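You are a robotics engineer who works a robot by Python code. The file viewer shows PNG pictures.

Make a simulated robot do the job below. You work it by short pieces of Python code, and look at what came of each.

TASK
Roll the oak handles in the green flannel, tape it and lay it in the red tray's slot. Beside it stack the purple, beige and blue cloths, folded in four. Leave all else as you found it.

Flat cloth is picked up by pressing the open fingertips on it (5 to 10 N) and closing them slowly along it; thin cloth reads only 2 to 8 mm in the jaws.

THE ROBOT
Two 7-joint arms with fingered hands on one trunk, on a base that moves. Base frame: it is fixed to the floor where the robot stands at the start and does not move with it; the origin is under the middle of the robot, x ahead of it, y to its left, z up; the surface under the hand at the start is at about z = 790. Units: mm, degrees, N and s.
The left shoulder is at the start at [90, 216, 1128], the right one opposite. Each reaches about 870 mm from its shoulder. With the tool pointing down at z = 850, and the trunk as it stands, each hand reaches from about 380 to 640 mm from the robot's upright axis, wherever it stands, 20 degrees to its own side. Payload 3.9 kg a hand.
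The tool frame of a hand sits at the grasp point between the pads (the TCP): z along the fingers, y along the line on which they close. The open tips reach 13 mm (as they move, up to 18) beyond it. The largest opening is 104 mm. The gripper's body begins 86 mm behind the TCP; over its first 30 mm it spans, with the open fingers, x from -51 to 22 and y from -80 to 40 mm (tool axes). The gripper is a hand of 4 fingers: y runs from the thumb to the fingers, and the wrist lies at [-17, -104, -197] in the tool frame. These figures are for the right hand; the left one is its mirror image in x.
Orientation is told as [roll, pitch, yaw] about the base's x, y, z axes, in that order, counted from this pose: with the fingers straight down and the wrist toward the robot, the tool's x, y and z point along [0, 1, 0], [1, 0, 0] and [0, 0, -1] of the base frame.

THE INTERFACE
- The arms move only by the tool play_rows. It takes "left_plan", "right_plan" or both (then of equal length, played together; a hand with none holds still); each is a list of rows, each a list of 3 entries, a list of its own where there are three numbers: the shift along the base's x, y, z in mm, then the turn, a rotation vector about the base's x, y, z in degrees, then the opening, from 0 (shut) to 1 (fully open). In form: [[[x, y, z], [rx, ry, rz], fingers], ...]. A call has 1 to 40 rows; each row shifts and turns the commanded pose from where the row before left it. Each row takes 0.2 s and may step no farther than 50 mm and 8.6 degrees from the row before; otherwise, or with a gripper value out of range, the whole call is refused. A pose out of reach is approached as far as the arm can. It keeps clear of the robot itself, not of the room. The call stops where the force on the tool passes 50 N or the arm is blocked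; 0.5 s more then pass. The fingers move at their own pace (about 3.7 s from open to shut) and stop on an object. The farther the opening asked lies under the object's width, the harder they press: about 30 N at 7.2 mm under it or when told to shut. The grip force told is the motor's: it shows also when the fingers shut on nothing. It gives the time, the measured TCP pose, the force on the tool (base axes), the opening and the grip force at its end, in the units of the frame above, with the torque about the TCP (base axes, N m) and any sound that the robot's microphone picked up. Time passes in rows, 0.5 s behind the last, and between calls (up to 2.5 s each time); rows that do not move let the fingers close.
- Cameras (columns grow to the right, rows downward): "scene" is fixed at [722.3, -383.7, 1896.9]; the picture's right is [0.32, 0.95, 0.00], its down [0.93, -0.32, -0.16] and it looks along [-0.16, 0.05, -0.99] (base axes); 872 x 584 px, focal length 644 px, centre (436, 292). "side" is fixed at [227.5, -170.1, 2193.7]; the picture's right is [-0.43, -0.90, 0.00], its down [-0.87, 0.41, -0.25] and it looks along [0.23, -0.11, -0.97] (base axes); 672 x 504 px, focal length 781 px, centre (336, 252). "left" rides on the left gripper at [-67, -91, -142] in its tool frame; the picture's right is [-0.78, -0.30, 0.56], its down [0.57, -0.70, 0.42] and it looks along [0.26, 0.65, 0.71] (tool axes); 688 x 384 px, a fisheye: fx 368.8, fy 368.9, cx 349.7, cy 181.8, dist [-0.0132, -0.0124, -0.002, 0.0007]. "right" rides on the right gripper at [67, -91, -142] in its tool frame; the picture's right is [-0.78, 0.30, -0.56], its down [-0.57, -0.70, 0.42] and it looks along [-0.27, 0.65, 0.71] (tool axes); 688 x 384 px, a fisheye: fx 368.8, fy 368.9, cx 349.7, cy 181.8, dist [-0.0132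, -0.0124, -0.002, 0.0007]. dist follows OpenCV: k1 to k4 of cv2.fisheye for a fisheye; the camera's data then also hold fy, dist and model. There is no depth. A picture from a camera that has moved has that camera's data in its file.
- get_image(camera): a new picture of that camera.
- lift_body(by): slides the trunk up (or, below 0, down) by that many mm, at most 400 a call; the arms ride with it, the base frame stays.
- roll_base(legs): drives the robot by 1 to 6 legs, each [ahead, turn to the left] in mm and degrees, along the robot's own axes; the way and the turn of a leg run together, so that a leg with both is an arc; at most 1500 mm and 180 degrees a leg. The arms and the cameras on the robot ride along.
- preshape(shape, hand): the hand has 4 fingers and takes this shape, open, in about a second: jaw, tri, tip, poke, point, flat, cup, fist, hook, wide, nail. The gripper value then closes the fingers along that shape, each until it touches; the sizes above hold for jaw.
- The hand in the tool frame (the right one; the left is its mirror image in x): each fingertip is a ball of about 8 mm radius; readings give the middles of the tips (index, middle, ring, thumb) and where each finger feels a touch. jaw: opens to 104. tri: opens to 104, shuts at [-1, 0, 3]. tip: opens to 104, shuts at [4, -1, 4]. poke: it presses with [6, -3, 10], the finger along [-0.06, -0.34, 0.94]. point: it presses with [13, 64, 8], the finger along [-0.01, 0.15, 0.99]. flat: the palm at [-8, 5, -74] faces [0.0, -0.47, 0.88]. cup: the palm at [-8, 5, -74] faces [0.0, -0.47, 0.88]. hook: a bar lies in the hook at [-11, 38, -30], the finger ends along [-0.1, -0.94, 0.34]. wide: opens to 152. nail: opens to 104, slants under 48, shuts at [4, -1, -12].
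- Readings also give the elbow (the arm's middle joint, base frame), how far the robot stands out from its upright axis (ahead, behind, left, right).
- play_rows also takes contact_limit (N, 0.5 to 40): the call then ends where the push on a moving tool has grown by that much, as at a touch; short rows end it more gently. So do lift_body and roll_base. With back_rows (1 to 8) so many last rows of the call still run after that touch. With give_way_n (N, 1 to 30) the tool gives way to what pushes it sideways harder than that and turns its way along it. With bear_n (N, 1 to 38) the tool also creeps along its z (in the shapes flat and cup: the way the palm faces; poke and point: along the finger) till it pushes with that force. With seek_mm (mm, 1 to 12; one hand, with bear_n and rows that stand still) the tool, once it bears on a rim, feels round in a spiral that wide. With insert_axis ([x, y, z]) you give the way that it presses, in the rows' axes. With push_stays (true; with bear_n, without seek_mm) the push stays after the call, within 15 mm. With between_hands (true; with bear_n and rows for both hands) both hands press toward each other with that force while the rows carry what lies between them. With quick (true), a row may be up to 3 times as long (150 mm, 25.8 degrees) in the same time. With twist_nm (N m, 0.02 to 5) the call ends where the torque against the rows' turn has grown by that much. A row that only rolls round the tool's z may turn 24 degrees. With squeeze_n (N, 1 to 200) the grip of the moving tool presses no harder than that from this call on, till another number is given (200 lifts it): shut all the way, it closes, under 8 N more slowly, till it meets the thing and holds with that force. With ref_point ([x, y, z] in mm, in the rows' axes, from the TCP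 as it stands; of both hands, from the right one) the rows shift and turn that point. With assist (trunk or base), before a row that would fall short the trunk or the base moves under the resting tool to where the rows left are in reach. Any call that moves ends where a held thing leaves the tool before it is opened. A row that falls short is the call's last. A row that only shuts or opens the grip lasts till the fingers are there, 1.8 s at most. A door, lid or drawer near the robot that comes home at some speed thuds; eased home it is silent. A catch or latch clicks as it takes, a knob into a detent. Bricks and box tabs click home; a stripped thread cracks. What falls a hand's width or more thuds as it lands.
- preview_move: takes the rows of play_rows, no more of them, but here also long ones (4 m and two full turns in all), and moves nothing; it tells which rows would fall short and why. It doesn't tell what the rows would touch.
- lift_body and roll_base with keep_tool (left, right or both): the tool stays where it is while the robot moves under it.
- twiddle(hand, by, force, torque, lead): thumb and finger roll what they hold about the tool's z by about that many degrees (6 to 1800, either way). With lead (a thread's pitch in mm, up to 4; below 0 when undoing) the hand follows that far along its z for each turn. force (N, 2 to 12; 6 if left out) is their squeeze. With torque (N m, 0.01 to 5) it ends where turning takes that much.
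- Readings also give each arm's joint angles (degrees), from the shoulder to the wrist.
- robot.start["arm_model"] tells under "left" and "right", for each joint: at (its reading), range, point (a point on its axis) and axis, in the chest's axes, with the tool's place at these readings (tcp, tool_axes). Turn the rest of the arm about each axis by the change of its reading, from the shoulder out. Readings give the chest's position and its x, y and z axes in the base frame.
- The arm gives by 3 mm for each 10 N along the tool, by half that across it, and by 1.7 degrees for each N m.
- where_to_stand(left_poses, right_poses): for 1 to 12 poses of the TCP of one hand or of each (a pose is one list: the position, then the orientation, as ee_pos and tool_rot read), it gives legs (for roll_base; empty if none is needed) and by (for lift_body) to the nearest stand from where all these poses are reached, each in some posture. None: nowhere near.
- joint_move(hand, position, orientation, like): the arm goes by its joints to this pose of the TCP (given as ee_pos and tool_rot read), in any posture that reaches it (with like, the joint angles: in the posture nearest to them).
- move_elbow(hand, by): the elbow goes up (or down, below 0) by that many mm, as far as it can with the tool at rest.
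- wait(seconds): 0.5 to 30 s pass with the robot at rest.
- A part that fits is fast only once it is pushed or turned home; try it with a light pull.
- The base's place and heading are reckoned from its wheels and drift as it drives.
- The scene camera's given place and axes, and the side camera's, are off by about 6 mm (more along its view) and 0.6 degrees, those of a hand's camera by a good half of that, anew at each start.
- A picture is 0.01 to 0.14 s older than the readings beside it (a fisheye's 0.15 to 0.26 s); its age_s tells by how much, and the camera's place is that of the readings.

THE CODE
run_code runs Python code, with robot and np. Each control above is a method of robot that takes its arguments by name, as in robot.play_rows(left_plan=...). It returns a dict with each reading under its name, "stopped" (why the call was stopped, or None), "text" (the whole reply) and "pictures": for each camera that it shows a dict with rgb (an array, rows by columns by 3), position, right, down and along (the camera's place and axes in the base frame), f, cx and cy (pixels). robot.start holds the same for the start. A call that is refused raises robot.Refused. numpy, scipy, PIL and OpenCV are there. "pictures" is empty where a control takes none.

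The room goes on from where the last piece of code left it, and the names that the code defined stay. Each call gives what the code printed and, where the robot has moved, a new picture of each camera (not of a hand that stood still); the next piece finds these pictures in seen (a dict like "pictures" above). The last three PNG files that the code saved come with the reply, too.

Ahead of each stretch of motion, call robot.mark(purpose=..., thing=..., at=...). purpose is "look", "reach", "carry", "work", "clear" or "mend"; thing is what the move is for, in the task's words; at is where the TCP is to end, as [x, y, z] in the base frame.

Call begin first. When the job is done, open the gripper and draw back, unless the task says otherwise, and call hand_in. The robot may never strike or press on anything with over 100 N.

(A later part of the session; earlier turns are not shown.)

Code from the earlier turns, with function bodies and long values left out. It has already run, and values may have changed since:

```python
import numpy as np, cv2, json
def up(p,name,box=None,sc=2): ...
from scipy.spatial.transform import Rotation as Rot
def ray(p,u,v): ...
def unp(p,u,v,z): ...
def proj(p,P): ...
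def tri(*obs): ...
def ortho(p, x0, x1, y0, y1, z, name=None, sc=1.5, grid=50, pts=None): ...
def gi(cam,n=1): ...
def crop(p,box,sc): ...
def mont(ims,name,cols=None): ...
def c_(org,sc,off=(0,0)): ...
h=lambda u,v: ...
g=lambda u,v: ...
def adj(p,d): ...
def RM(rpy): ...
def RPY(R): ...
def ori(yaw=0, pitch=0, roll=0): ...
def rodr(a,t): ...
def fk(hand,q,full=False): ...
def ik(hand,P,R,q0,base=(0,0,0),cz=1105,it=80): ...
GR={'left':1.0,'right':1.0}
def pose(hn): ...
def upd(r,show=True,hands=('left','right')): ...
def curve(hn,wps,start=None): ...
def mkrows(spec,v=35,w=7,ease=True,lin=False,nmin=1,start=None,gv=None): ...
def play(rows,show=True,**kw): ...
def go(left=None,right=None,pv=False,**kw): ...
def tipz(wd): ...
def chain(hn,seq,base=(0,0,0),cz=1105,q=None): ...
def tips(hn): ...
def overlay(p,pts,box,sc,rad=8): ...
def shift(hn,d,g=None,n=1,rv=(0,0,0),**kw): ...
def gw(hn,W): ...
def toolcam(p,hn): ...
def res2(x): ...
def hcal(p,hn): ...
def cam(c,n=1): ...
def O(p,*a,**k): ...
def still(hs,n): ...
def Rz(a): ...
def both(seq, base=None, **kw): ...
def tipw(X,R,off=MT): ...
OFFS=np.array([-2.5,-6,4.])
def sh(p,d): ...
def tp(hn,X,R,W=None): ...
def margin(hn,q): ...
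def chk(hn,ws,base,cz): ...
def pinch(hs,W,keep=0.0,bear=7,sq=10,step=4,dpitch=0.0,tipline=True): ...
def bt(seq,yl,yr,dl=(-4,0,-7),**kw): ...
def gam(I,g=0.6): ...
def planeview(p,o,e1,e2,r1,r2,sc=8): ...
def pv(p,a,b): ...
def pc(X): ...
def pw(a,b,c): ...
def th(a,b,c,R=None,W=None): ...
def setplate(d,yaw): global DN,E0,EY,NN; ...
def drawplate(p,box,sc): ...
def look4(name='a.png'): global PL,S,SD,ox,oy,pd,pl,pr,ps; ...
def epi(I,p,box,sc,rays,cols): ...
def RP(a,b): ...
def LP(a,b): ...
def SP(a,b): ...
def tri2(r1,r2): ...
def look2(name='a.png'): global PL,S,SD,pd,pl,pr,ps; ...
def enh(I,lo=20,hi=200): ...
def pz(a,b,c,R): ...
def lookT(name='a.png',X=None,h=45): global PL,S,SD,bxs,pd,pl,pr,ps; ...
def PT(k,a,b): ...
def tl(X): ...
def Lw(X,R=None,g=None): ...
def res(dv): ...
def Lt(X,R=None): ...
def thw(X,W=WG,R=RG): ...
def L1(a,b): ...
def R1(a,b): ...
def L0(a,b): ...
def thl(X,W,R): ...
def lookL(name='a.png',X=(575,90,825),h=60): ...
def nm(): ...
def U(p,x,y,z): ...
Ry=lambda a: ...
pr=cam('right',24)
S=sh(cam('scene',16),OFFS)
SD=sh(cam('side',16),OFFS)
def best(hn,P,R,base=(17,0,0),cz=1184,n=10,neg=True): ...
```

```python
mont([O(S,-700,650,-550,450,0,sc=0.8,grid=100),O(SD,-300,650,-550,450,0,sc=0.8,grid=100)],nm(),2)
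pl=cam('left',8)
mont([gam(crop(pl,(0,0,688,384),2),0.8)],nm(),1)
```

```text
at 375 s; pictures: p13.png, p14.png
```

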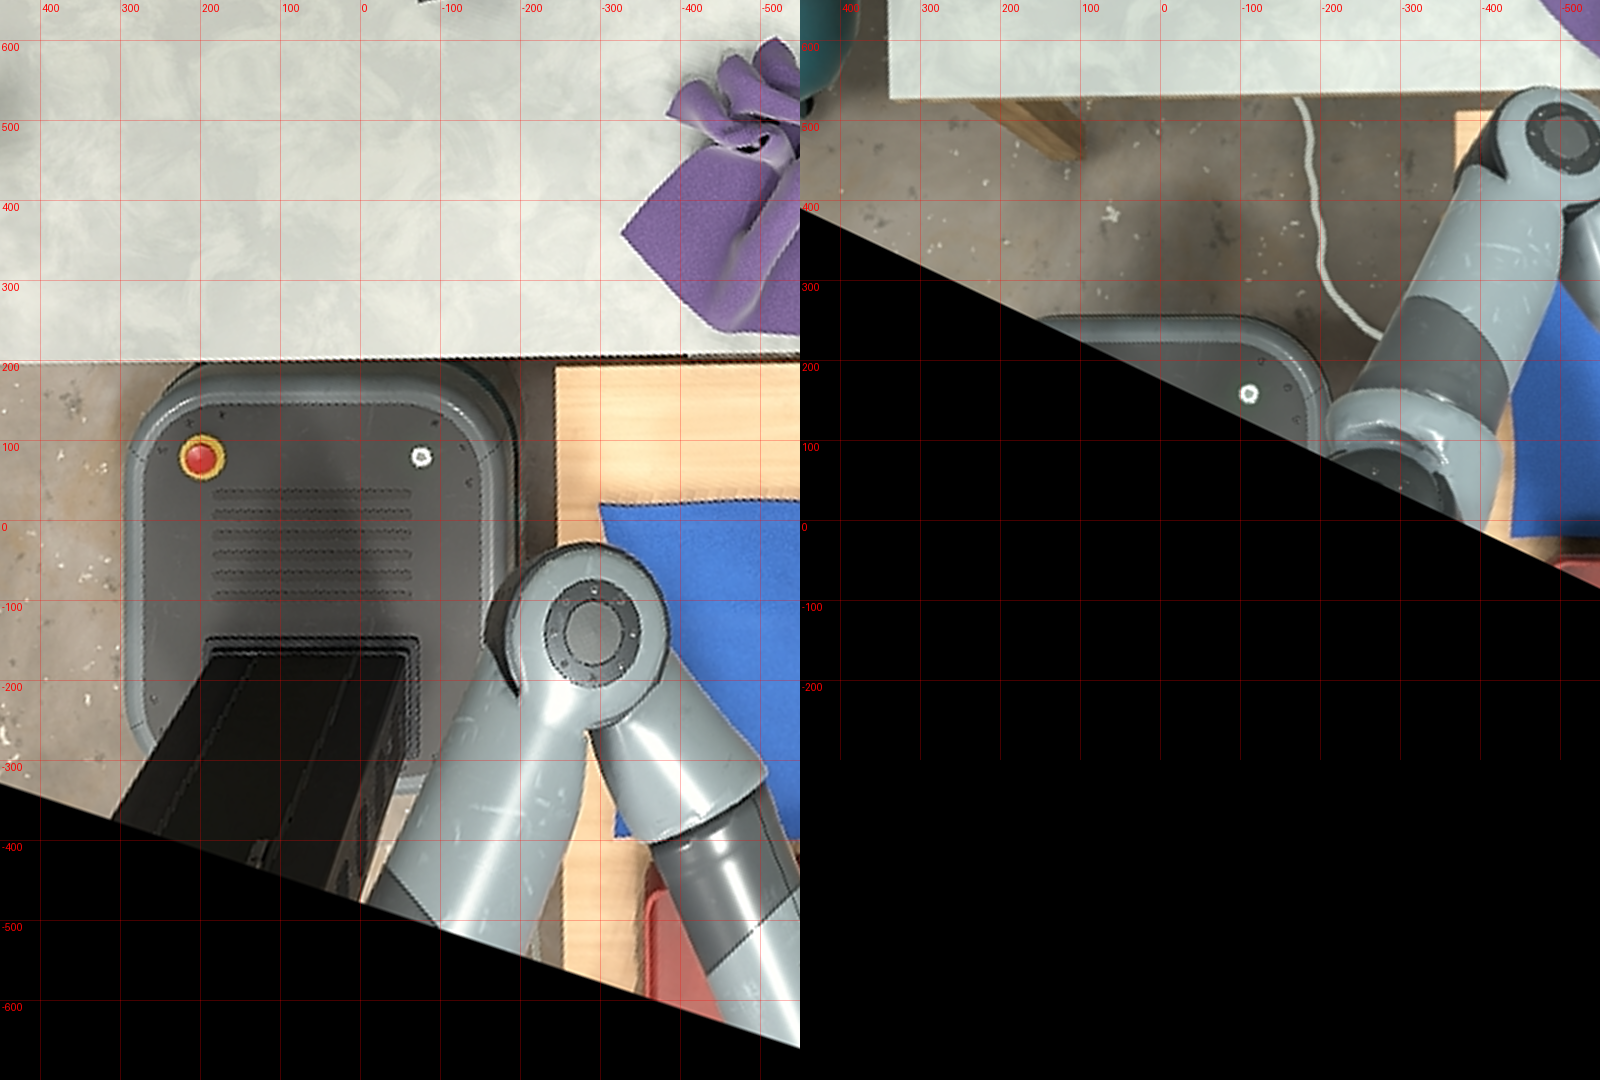

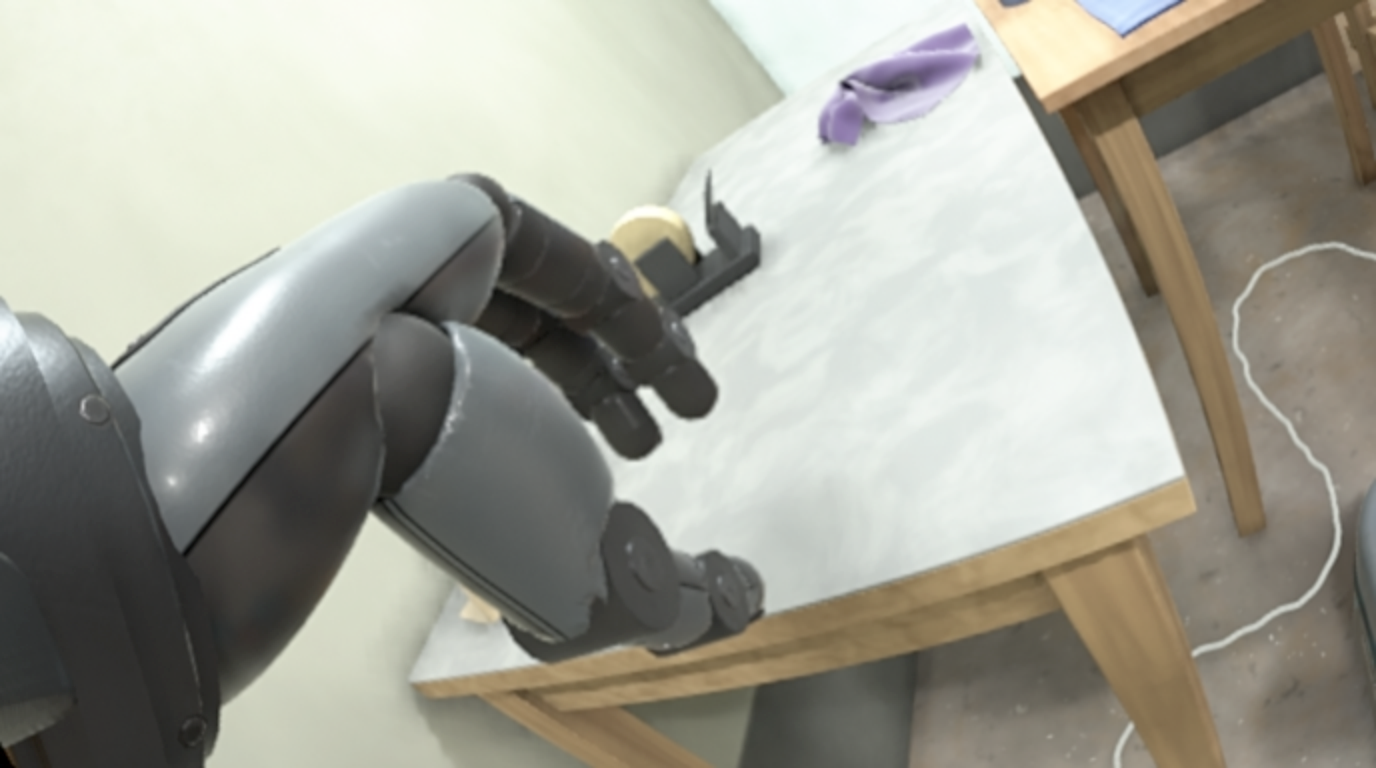

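```python
for h in (0,-15,-25,-35):
    base=(17,0,h);print('heading',h)
    for y in (-60,-75,-90): print('  L A yaw',y,best('left',(513,-372,817),ori(y,0,0),base))
    print('  R B',best('right',(457,-536,817),ori(45,0,0),base))
    for nm_,hn,P,R in (('hang','left',(470,65,1075),ori(-45,-20,0)),('hang','right',(470,-145,1075),ori(45,-20,0)),('far','left',(620,65,930),ori(-45,-20,0)),('far','right',(620,-145,930),ori(45,-20,0)),('end','left',(470,65,830),ori(-45,-40,0)),('end','right',(470,-145,830),ori(45,-40,0))):
        print('  ',nm_,hn,best(hn,P,R,base))
```

```text
heading 0
  L A yaw -60 None
  L A yaw -75 None
  L A yaw -90 None
  R B (np.float64(50.0), [-12, 69, 9, 89, 102, -65, -62], [73, -495, 1082])
   hang left None
   hang right None
   far left (np.float64(31.0), [23, 36, -28, 113, 45, -54, 1], [230, 370, 975])
   far right (np.float64(30.0), [16, 34, -13, 114, 55, -61, -14], [199, -374, 961])
   end left (np.float64(17.0), [-16, 39, -32, 127, 40, -15, -18], [31, 391, 953])
   end right (np.float64(16.0), [-25, 23, -6, 128, 77, -40, -57], [-15, -331, 933])
heading -15
  L A yaw -60 (np.float64(24.0), [63, 1, -72, 64, 39, -51, 36], [377, 62, 1052])
  L A yaw -75 (np.float64(25.0), [64, 2, -70, 61, 53, -47, 13], [383, 61, 1061])
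  L A yaw -90 (np.float64(23.0), [68, 0, -68, 54, 72, -47, -14], [383, 47, 1076])
  R B (np.float64(49.0), [22, 64, -22, 82, 98, -66, -60], [69, -501, 1073])
   hang left None
   hang right (np.float64(6.0), [29, 42, -20, 138, 62, -72, 9], [140, -443, 1011])
   far left (np.float64(20.0), [3, 23, -1, 124, 40, -68, -11], [218, 294, 921])
   far right (np.float64(44.0), [34, 26, -30, 100, 57, -57, -16], [191, -372, 981])
   end left (np.float64(12.0), [-35, 42, -20, 132, 26, -4, -4], [49, 405, 998])
   end right (np.float64(24.0), [-4, 33, -27, 120, 75, -32, -49], [-8, -377, 934])
heading -25
  L A yaw -60 (np.float64(34.0), [50, 11, -60, 76, 28, -59, 35], [393, 67, 1010])
  L A yaw -75 (np.float64(36.0), [52, 13, -59, 75, 41, -55, 15], [403, 70, 1020])
  L A yaw -90 (np.float64(37.0), [55, 14, -58, 71, 58, -53, -7], [412, 64, 1035])
  R B (np.float64(47.0), [39, 53, -35, 72, 95, -68, -61], [72, -489, 1067])
   hang left None
   hang right (np.float64(14.0), [40, 34, -31, 130, 63, -71, 6], [127, -435, 1021])
   far left (np.float64(14.0), [-19, 75, -2, 130, 43, -29, 28], [264, 438, 1107])
   far right (np.float64(53.0), [57, 31, -57, 91, 72, -39, -11], [193, -417, 1067])
   end left (np.float64(14.0), [-9, 94, -56, 120, -93, -47, 158], [297, 436, 1178])
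   end right (np.float64(31.0), [6, 27, -35, 113, 75, -36, -50], [-12, -359, 923])
heading -35
  L A yaw -60 (np.float64(42.0), [38, 19, -49, 87, 22, -65, 34], [401, 67, 978])
  L A yaw -75 (np.float64(46.0), [40, 23, -49, 87, 35, -60, 16], [416, 72, 991])
  L A yaw -90 (np.float64(48.0), [44, 25, -49, 84, 51, -58, -3], [430, 70, 1007])
  R B (np.float64(44.0), [53, 37, -42, 58, 93, -71, -65], [85, -464, 1071])
   hang left None
   hang right (np.float64(22.0), [51, 29, -41, 122, 66, -65, 4], [107, -436, 1047])
   far left (np.float64(10.0), [-40, 60, 20, 134, 49, -33, 15], [242, 415, 1083])
   far right (np.float64(39.0), [65, 16, -60, 78, 80, -40, -20], [180, -386, 1080])
   end left (np.float64(12.0), [-15, 101, -61, 122, -89, -62, 160], [363, 383, 1215])
   end right (np.float64(39.0), [16, 21, -43, 105, 78, -38, -52], [-14, -348, 923])
at 375 s; pictures: none, as the robot has not moved
```

```python
def seqs(x0,yc,yw=35):
    L=[((513,-372,817),ori(-80,0,0)),((520,-300,950),ori(-65,0,0)),((x0+20,yc+102,1075),ori(-yw,-10,0)),((x0+145,yc+102,920),ori(-yw,-10,0)),((x0+18,yc+102,828),ori(-yw-5,-35,0))]
    R_=[((457,-536,817),ori(45,0,0)),((480,-500,950),ori(35,0,0)),((x0+20,yc-102,1075),ori(yw,-10,0)),((x0+145,yc-102,920),ori(yw,-10,0)),((x0+18,yc-102,828),ori(yw+5,-35,0))]
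    return L,R_
def chk2(hn,ws,base,cz,q):
    out=[]
    for w in ws:
        q,e,el=ik(hn,w[0],w[1],q,base=base,cz=cz,it=50);out.append('e%.0f m%.0f j6 %d'%(e,margin(hn,q),q[5]))
    return out
for h in (-18,-25):
  for cz in (1184,1280):
    for x0,yc in ((500,-30),(520,-50)):
        L,R_=seqs(x0,yc)
        print(h,cz,x0,yc,'L',chk2('left',L,(17,0,h),cz,[55,14,-58,71,58,-53,-7]),'R',chk2('right',R_,(17,0,h),cz,[39,53,-35,72,95,-68,-61]))
```

```text
-18 1184 500 -30 L ['e0 m29 j6 -48', 'e0 m47 j6 -64', 'e209 m2 j6 -25', 'e0 m21 j6 -34', 'e0 m26 j6 -2'] R ['e0 m48 j6 -67', 'e0 m47 j6 -68', 'e0 m18 j6 -65', 'e0 m52 j6 -47', 'e0 m34 j6 -10']
-18 1184 520 -50 L ['e0 m29 j6 -48', 'e0 m47 j6 -64', 'e92 m2 j6 -31', 'e0 m26 j6 -44', 'e0 m25 j6 -8'] R ['e0 m48 j6 -67', 'e0 m47 j6 -68', 'e0 m22 j6 -64', 'e0 m56 j6 -46', 'e0 m37 j6 -9']
-18 1280 500 -30 L ['e0 m19 j6 -35', 'e0 m45 j6 -56', 'e48 m2 j6 -21', 'e223 m2 j6 -14', 'e534 m2 j6 -89'] R ['e0 m51 j6 -64', 'e0 m52 j6 -63', 'e0 m20 j6 -63', 'e0 m49 j6 -41', 'e0 m49 j6 1']
-18 1280 520 -50 L ['e0 m19 j6 -35', 'e0 m45 j6 -56', 'e46 m2 j6 -45', 'e0 m36 j6 -36', 'e0 m43 j6 5'] R ['e0 m51 j6 -64', 'e0 m52 j6 -63', 'e0 m24 j6 -61', 'e0 m48 j6 -40', 'e0 m52 j6 4']
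-25 1184 500 -30 L ['e0 m39 j6 -51', 'e0 m40 j6 -68', 'e169 m2 j6 -69', 'e0 m18 j6 -40', 'e0 m20 j6 -2'] R ['e0 m46 j6 -69', 'e0 m46 j6 -69', 'e0 m24 j6 -64', 'e0 m47 j6 -45', 'e0 m39 j6 -10']
-25 1184 520 -50 L ['e0 m39 j6 -51', 'e0 m40 j6 -68', 'e106 m2 j6 -64', 'e0 m22 j6 -39', 'e0 m24 j6 -5'] R ['e0 m46 j6 -69', 'e0 m46 j6 -69', 'e0 m29 j6 -63', 'e0 m45 j6 -45', 'e0 m42 j6 -9']
-25 1280 500 -30 L ['e0 m31 j6 -39', 'e0 m47 j6 -61', 'e156 m2 j6 -55', 'e0 m28 j6 -35', 'e0 m31 j6 8'] R ['e0 m49 j6 -66', 'e0 m50 j6 -65', 'e0 m26 j6 -62', 'e0 m40 j6 -39', 'e0 m54 j6 2']
-25 1280 520 -50 L ['e0 m31 j6 -39', 'e0 m47 j6 -61', 'e84 m2 j6 -48', 'e0 m32 j6 -32', 'e0 m35 j6 8'] R ['e0 m49 j6 -66', 'e0 m50 j6 -65', 'e0 m30 j6 -61', 'e0 m38 j6 -38', 'e0 m57 j6 7']
at 375 s; pictures: none, as the robot has not moved
```

```python
def seqs(x0,yc,yw=35,ph=0,zh=1070):
    L=[((513,-372,817),ori(-80,0,0)),((530,-300,950),ori(-65,0,0)),((x0+20,-100,zh),ori(-yw-10,ph,0)),((x0+20,yc+102,zh),ori(-yw,ph,0)),((x0+80,yc+102,990),ori(-yw,-5,0)),((x0+145,yc+102,920),ori(-yw,-10,0)),((x0+18,yc+102,828),ori(-45,-30,0))]
    R_=[((457,-536,817),ori(45,0,0)),((480,-500,950),ori(35,0,0)),((x0,-304,zh),ori(yw,ph,0)),((x0+20,yc-102,zh),ori(yw,ph,0)),((x0+80,yc-102,990),ori(yw,-5,0)),((x0+145,yc-102,920),ori(yw,-10,0)),((x0+18,yc-102,828),ori(45,-30,0))]
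    return L,R_
for h,cz,x0,yc,yw in ((-18,1184,540,-25,35),(-18,1184,540,-25,55),(-18,1280,540,-25,35),(-18,1280,540,-25,55),(-18,1330,520,-25,55),(0,1184,520,-10,45),(0,1280,520,-10,45),(0,1280,480,-10,45)):
        L,R_=seqs(x0,yc,yw)
        if h==0: L=L[2:];R_=R_[2:]
        print(h,cz,x0,yc,yw,'\n L',chk2('left',L,(17,0,h),cz,[55,14,-58,71,58,-53,-7]),'\n R',chk2('right',R_,(17,0,h),cz,[39,53,-35,72,95,-68,-61]))
```

```text
-18 1184 540 -25 35 
 L ['e0 m29 j6 -48', 'e0 m49 j6 -64', 'e0 m18 j6 -73', 'e0 m4 j6 -54', 'e0 m14 j6 -48', 'e0 m29 j6 -40', 'e0 m26 j6 -6'] 
 R ['e0 m48 j6 -67', 'e0 m47 j6 -68', 'e0 m34 j6 -70', 'e0 m33 j6 -67', 'e0 m45 j6 -54', 'e0 m52 j6 -43', 'e0 m41 j6 -11']
-18 1184 540 -25 55 
 L ['e0 m29 j6 -48', 'e0 m49 j6 -64', 'e0 m22 j6 -68', 'e0 m11 j6 -51', 'e0 m20 j6 -46', 'e0 m36 j6 -41', 'e0 m22 j6 -12'] 
 R ['e0 m48 j6 -67', 'e0 m47 j6 -68', 'e0 m39 j6 -76', 'e0 m40 j6 -68', 'e0 m54 j6 -59', 'e0 m45 j6 -54', 'e0 m40 j6 -22']
-18 1280 540 -25 35 
 L ['e0 m19 j6 -35', 'e0 m45 j6 -56', 'e0 m19 j6 -69', 'e0 m5 j6 -50', 'e0 m20 j6 -44', 'e0 m39 j6 -33', 'e0 m42 j6 2'] 
 R ['e0 m51 j6 -64', 'e0 m52 j6 -63', 'e0 m34 j6 -65', 'e0 m34 j6 -65', 'e0 m50 j6 -50', 'e0 m44 j6 -36', 'e0 m56 j6 2']
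-18 1280 540 -25 55 
 L ['e0 m19 j6 -35', 'e0 m45 j6 -56', 'e0 m22 j6 -61', 'e0 m9 j6 -43', 'e0 m24 j6 -38', 'e0 m44 j6 -32', 'e0 m36 j6 -4'] 
 R ['e0 m51 j6 -64', 'e0 m52 j6 -63', 'e0 m42 j6 -71', 'e0 m40 j6 -64', 'e0 m54 j6 -54', 'e0 m37 j6 -49', 'e0 m54 j6 -19']
-18 1330 520 -25 55 
 L ['e24 m4 j6 -27', 'e1502 m2 j6 -113', 'e830 m2 j6 -113', 'e1738 m2 j6 -22', 'e15 m2 j6 -6', 'e0 m16 j6 -16', 'e0 m10 j6 -12'] 
 R ['e0 m48 j6 -63', 'e0 m55 j6 -60', 'e0 m39 j6 -68', 'e0 m37 j6 -62', 'e0 m53 j6 -51', 'e0 m36 j6 -46', 'e0 m48 j6 -22']
0 1184 520 -10 45 
 L ['e0 m33 j6 -73', 'e0 m16 j6 -67', 'e0 m26 j6 -54', 'e0 m42 j6 -43', 'e0 m27 j6 -13'] 
 R ['e0 m22 j6 -65', 'e0 m15 j6 -68', 'e0 m26 j6 -55', 'e0 m42 j6 -44', 'e0 m27 j6 -12']
0 1280 520 -10 45 
 L ['e0 m33 j6 -69', 'e0 m16 j6 -63', 'e0 m31 j6 -50', 'e0 m51 j6 -37', 'e0 m42 j6 -5'] 
 R ['e0 m21 j6 -53', 'e0 m15 j6 -63', 'e0 m30 j6 -50', 'e0 m51 j6 -38', 'e0 m41 j6 -4']
0 1280 480 -10 45 
 L ['e0 m25 j6 -72', 'e0 m8 j6 -64', 'e0 m22 j6 -51', 'e0 m42 j6 -38', 'e0 m37 j6 -5'] 
 R ['e0 m14 j6 -55', 'e0 m7 j6 -64', 'e0 m22 j6 -51', 'e0 m41 j6 -39', 'e0 m36 j6 -4']
at 375 s; pictures: none, as the robot has not moved
```

```python
robot.mark(purpose="reach",thing="purple cloth's two near corners",at=[459,-534,817])
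r=robot.roll_base(legs=[[0,-20]]);upd(r)
r=robot.preshape(shape='jaw',hand='right');GR['right']=1.0;upd(r,False)
RB=ori(45,0,0);RA=ori(-84,0,0)
print(best('right',(440,-545,920),RB,(17,0,-20)))
go(right=[(np.array([100,-560,935.]),ori(-60,0,0),None),(np.array([330,-570,920.]),ori(5,0,0),None),(np.array([450,-545,885.]),RB,None)],pv=True,v=45,w=8)
go(left=[(np.array([540,-200,920.]),ori(-85,-10,0),None),(np.array([510,-365,880.]),RA,None)],pv=True,v=45,w=8)
```

```text
t 376.7 stopped: None base [13.7, 4.5, -19.8] chest z 1182.9
  left [565.4, 29.5, 925.4] [0.0, -25.1, -90.2] F [-0.1, -0.1, -0.1] w 39.1 gf 0.1 elb [272.9, 355.0, 976.0] q [4, 43, 5, 115, 96, -74, -50]
  right [-156.2, -533.6, 904.9] [-0.2, -0.3, -107.8] F [-0.3, -0.3, -0.2] w 0.0 gf 3.0 elb [200.8, -417.1, 1048.0] q [57, 24, 121, 137, -31, -90, -62]
(np.float64(41.0), [31, 68, -22, 87, 102, -74, -53], [45, -515, 1109])
21 rows: every row is in reach
right fingertips at the last pose, as now bent (base frame): [[483.0, -495.0, 882.0], [498.0, -513.0, 880.0], [510.0, -533.0, 883.0], [409.0, -588.0, 884.0]]
11 rows: every row is in reach
left fingertips at the last pose, as now bent (base frame): [[504.0, -393.0, 876.0], [524.0, -391.0, 876.0], [545.0, -389.0, 880.0], [507.0, -336.0, 877.0]]
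at 378 s; pictures: scene, right, left, side
```

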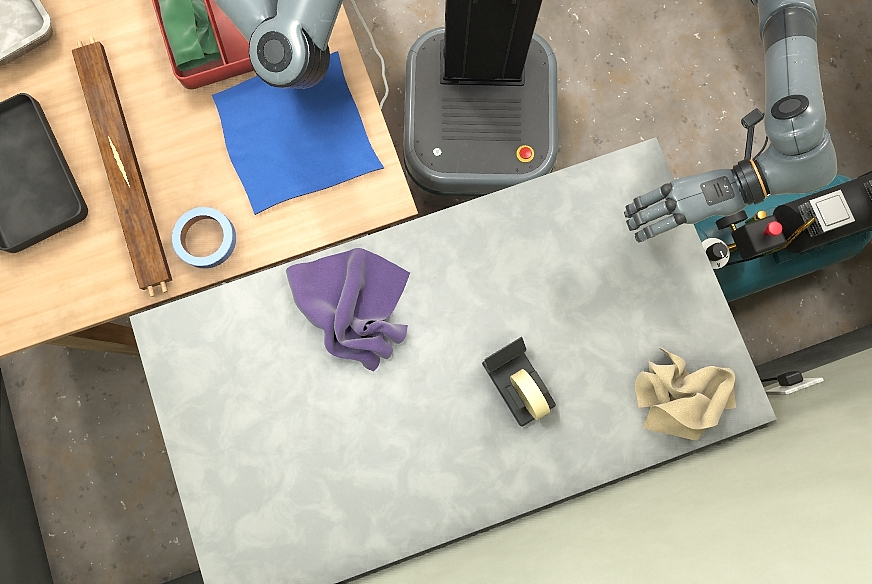

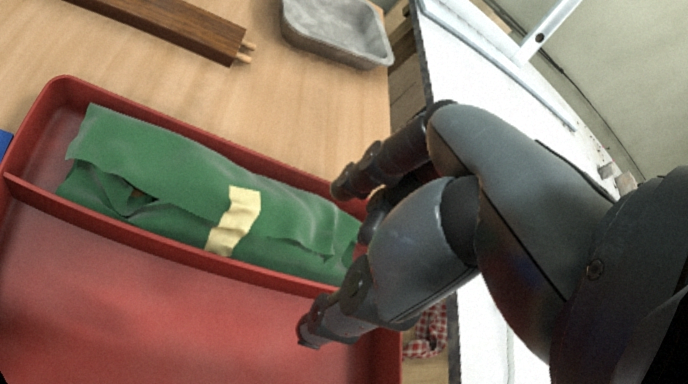

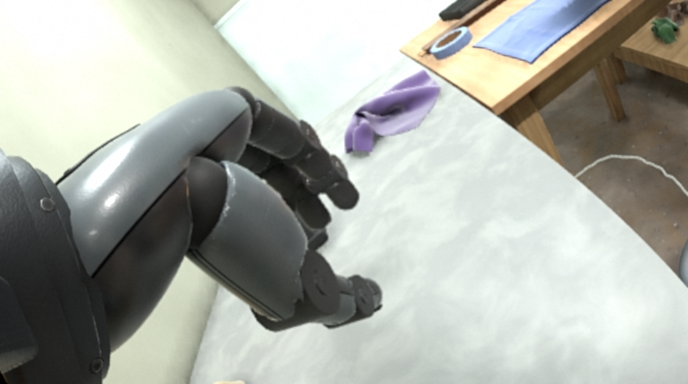

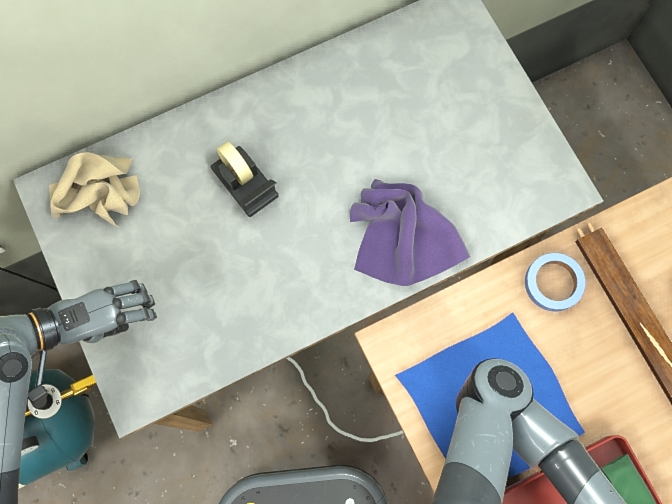

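```python
pr=cam('right',12); ROLLPIC=pr
Z=O(pr,-280,70,-650,-480,812,sc=3.5,grid=50).rotate(90,expand=True)
A_=lambda *a:np.array(a,float)
r=go(right=[(A_(100,-560,935),ori(-60,0,0),gw('right',70)),(A_(330,-570,920),ori(5,0,0),gw('right',45)),(A_(457,-536,868),RB,gw('right',36))],
     left=[(A_(560,-80,925),ori(-88,-18,0),None),(A_(535,-250,915),ori(-86,-8,0),None),(A_(512,-372,868),RA,gw('left',36))],v=45,w=8)
pr=cam('right',10);pl=cam('left',10)
mont([O(pl,440,580,-440,-300,805,sc=5,grid=10),O(pr,400,540,-600,-460,805,sc=5,grid=10),Z],nm(),2)
print(tips('left'),tips('right'))
```

```text
t 382.3 stopped: None base [13.7, 4.5, -19.9] chest z 1183.6
  left [511.5, -372.3, 867.7] [0.0, 0.0, -84.1] F [-0.2, -0.1, -0.3] w 37.3 gf 0.0 elb [398.0, 64.0, 1046.0] q [59, 8, -56, 72, 53, -59, 0]
  right [457.0, -535.8, 867.7] [0.0, 0.1, 45.4] F [-0.1, 0.1, -0.1] w 36.3 gf 0.0 elb [304.9, -321.3, 1201.0] q [94, 10, 131, 60, -70, -88, -121]
   | left joints allow a turn about the tool's z of: [40.0, -80.0]
   | right joints allow a turn about the tool's z of: [60.0, -60.0]
[[ 504.9115905  -399.01877356  863.9       ]
 [ 525.38523228 -397.70728881  864.        ]
 [ 546.06477163 -395.46973376  867.8       ]
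 [ 509.36254021 -345.77922954  864.5       ]] [[ 468.76901803 -510.47810288  863.9541035 ]
 [ 482.16868629 -525.65867804  863.75654726]
 [ 497.68650174 -539.68825632  867.45497083]
 [ 439.30468812 -554.17138341  864.4445109 ]]
at 382 s; pictures: scene, right, left, side, p15.png
```

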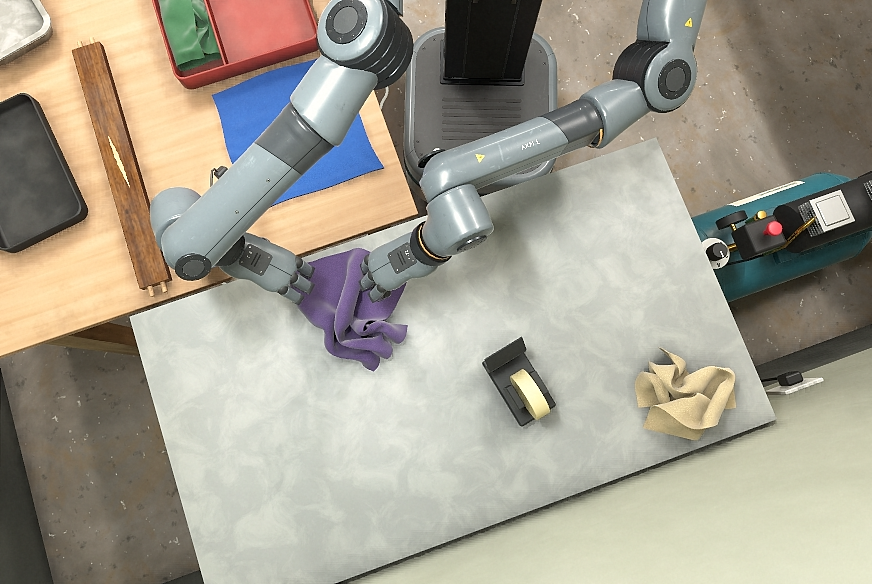

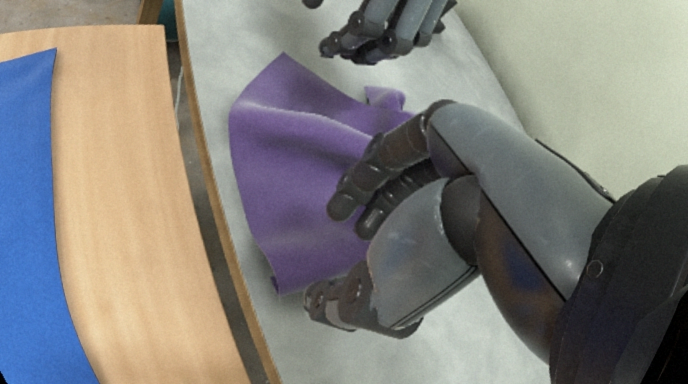

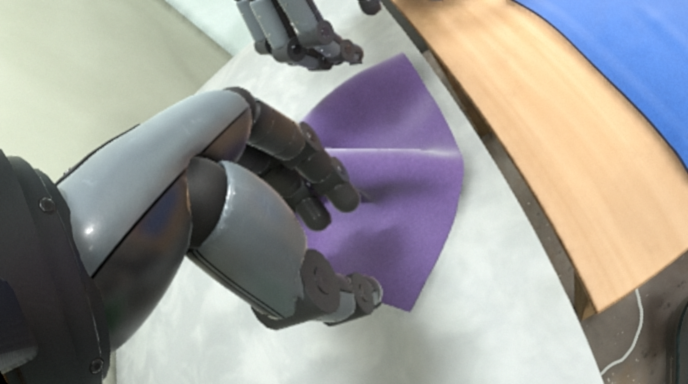

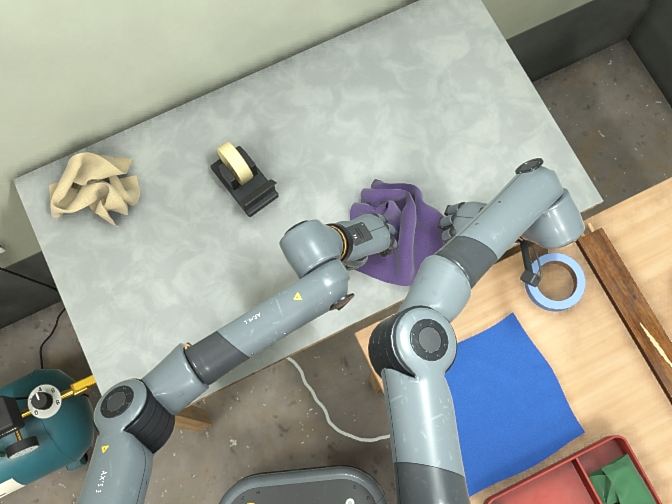

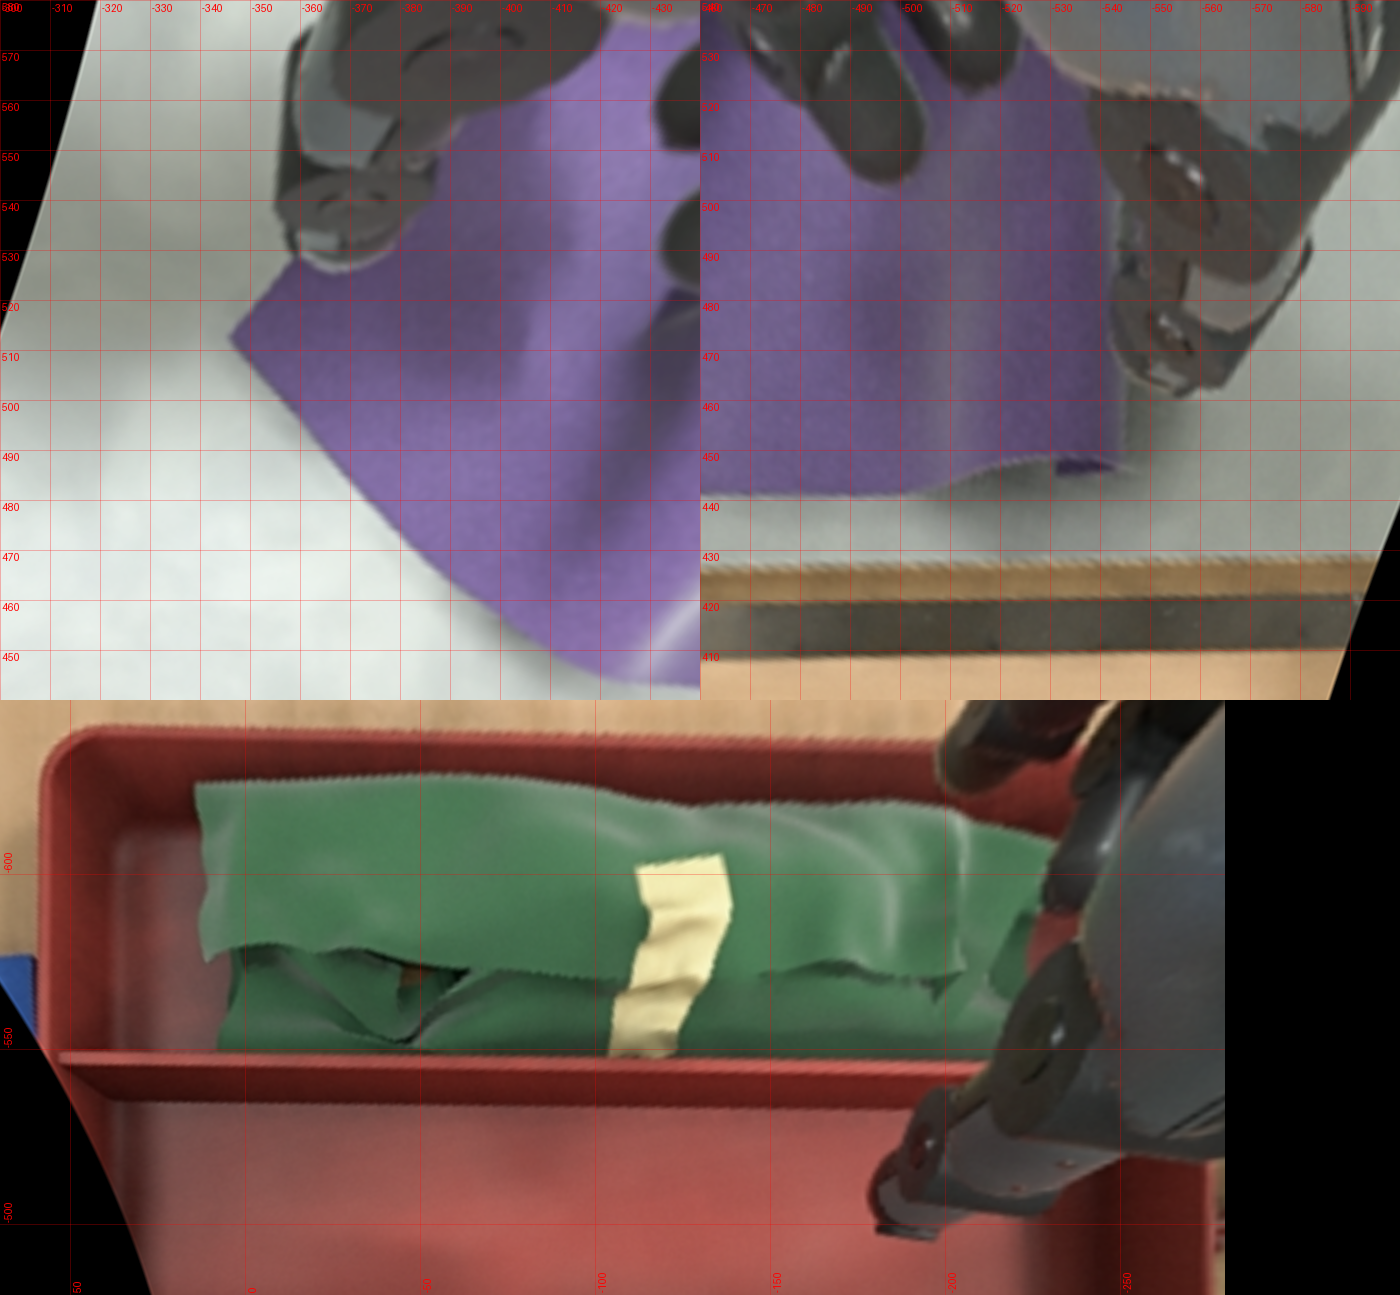

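```python
pr=cam('right',20);pl=cam('left',20)
mont([gam(crop(pr,(210,190,370,330),6),0.7),gam(crop(pl,(300,30,480,200),5),0.8)],nm(),2)
```

```text
at 382 s; pictures: p16.png
```

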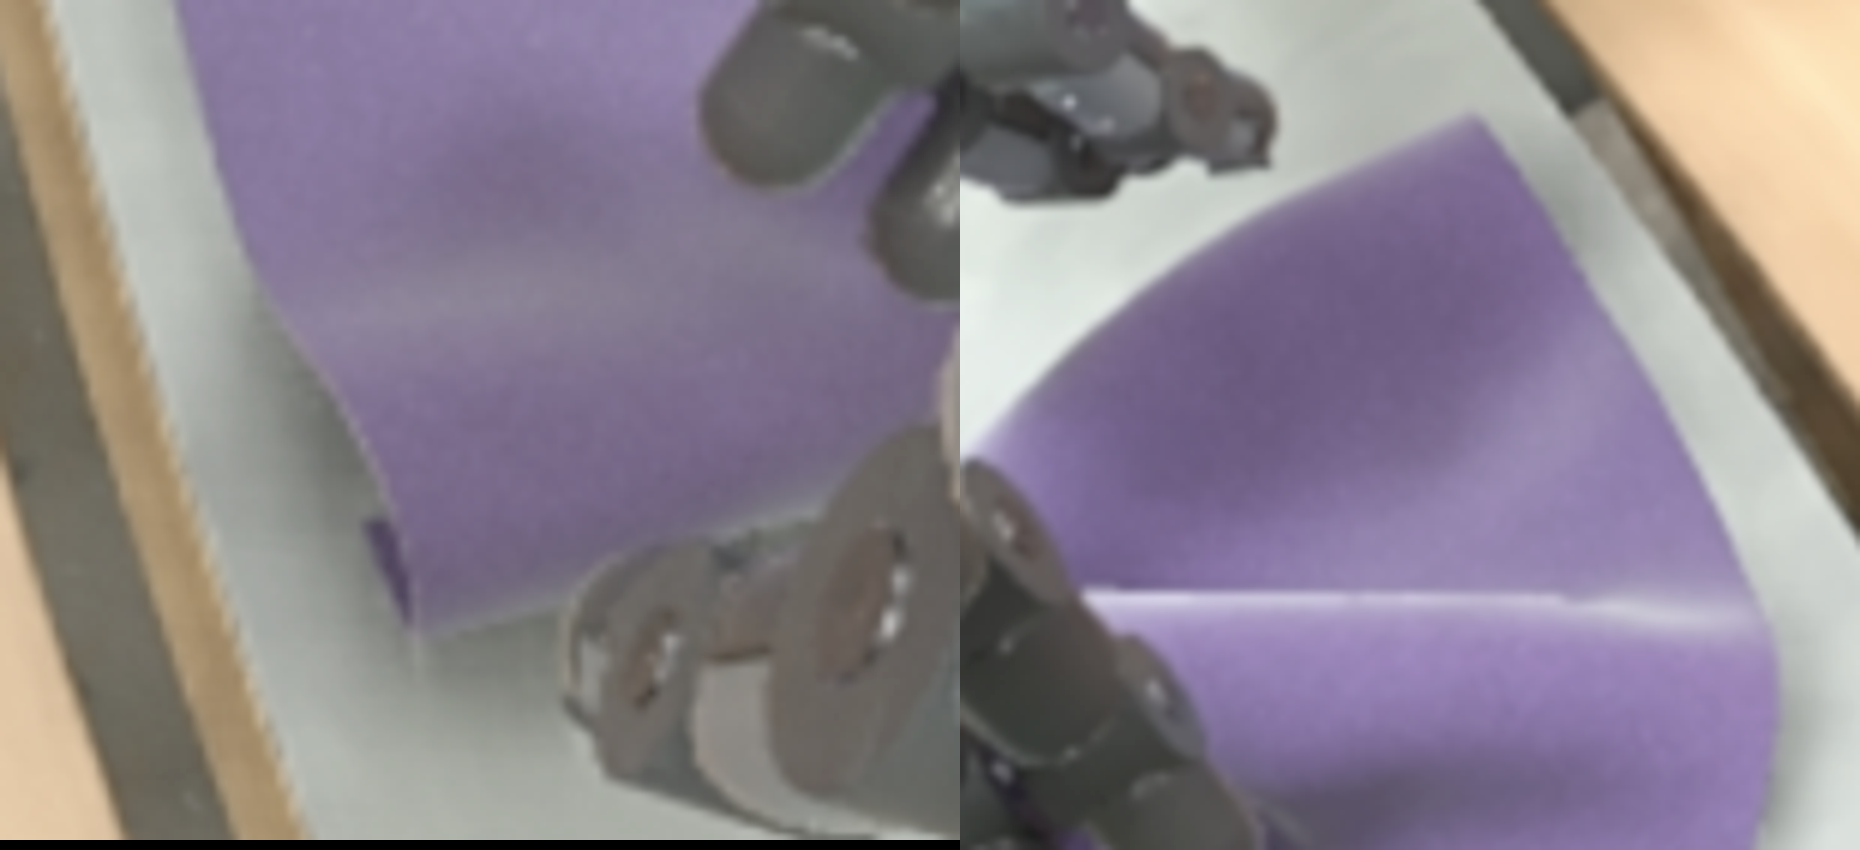

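```python
r=robot.move_elbow(hand='right',by=-260);upd(r)
```

```text
t 384.8 stopped: None base [13.7, 4.5, -19.9] chest z 1182.5
  left [511.3, -372.5, 867.7] [0.1, -0.1, -84.1] F [-0.4, -0.1, -0.1] w 37.3 gf 0.1 elb [398.0, 64.0, 1044.9] q [59, 8, -55, 72, 53, -59, 0]
  right [457.1, -536.4, 868.1] [-0.2, 0.1, 45.0] F [-0.4, -0.4, -0.1] w 37.0 gf 0.0 elb [198.0, -342.8, 984.0] q [40, 9, 36, 77, 27, -111, -77]
   | right hand out of reach, approached as far as the arm can: row 1
at 385 s; pictures: scene, side
```

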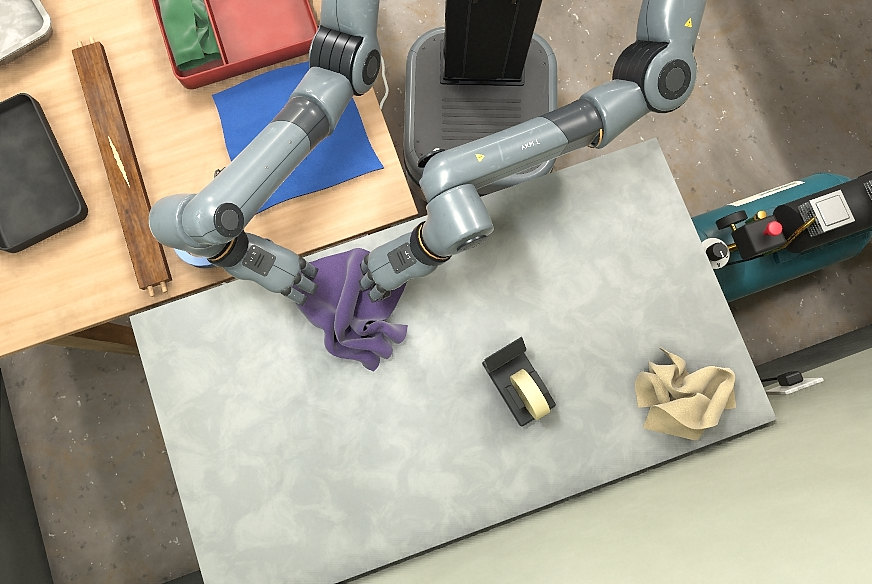

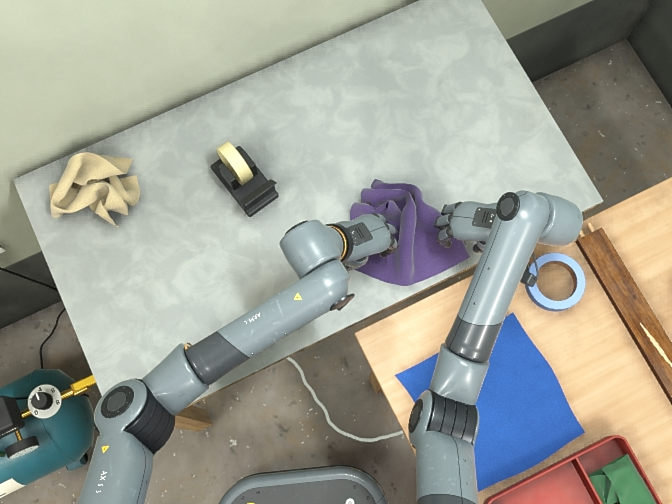

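```python
RB=ori(15,0,0)
r=go(right=[(A_(459,-512.5,832),RB,gw('right',33))],left=[(A_(514,-373,830),RA,gw('left',35))],v=12,w=6)
r=play(still(['left','right'],8),bear_n=7)
print(tips('left'),tips('right'))
pr=cam('right',10);pl=cam('left',10)
mont([gam(crop(pl,(230,130,450,350),4),0.7),gam(crop(pr,(230,130,450,350),4),0.7)],nm(),2)
```

```text
t 386.7 stopped: None base [13.7, 4.5, -19.9] chest z 1182.5
  left [514.4, -372.6, 830.0] [0.1, -0.1, -84.1] F [-0.4, 0.0, 0.1] w 35.6 gf 0.0 elb [390.0, 60.0, 1036.0] q [57, 6, -57, 67, 52, -55, -2]
  right [458.2, -512.7, 831.4] [0.0, 0.1, 15.2] F [-0.5, -0.4, -0.2] w 34.7 gf 0.0 elb [119.0, -324.9, 928.1] q [21, 9, 19, 94, 30, -90, -43]
   | left joints allow a turn about the tool's z of: [30.0, -70.0]
   | right joints allow a turn about the tool's z of: [60.0, -160.0]
t 388.7 stopped: None base [13.7, 4.5, -19.9] chest z 1183.0
  left [513.7, -373.3, 812.1] [0.1, -0.3, -84.2] F [-0.4, 0.4, 8.2] w 36.1 gf 0.1 elb [384.2, 56.1, 1031.9] q [56, 5, -58, 64, 52, -52, -4]
  right [458.6, -511.9, 816.1] [-0.2, -0.5, 14.8] F [0.4, -1.3, 6.6] w 34.3 gf 0.1 elb [115.1, -321.0, 926.0] q [20, 9, 19, 93, 30, -88, -44]
   | left_mean force: [-0.22, -0.02, 1.81]
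   | left_touch: [-, -, -, [-4.2, -30.7, 13.5]]
   | right_mean force: [0.01, -0.59, 2.08]
   | left joints allow a turn about the tool's z of: [30.0, -70.0]
   | right joints allow a turn about the tool's z of: [50.0, -100.0]
[[ 507.56068915 -398.87411512  807.81473477]
 [ 526.96034354 -397.90378714  808.75381593]
 [ 548.22393875 -396.5288733   812.39512486]
 [ 510.69960833 -346.68197383  809.15919522]] [[ 478.2937168  -496.26461876  812.26563276]
 [ 484.28391714 -516.60748022  812.84484558]
 [ 491.13256226 -536.40096268  816.83158762]
 [ 434.23662416 -518.24339885  813.17986151]]
at 389 s; pictures: scene, right, left, side, p17.png
```

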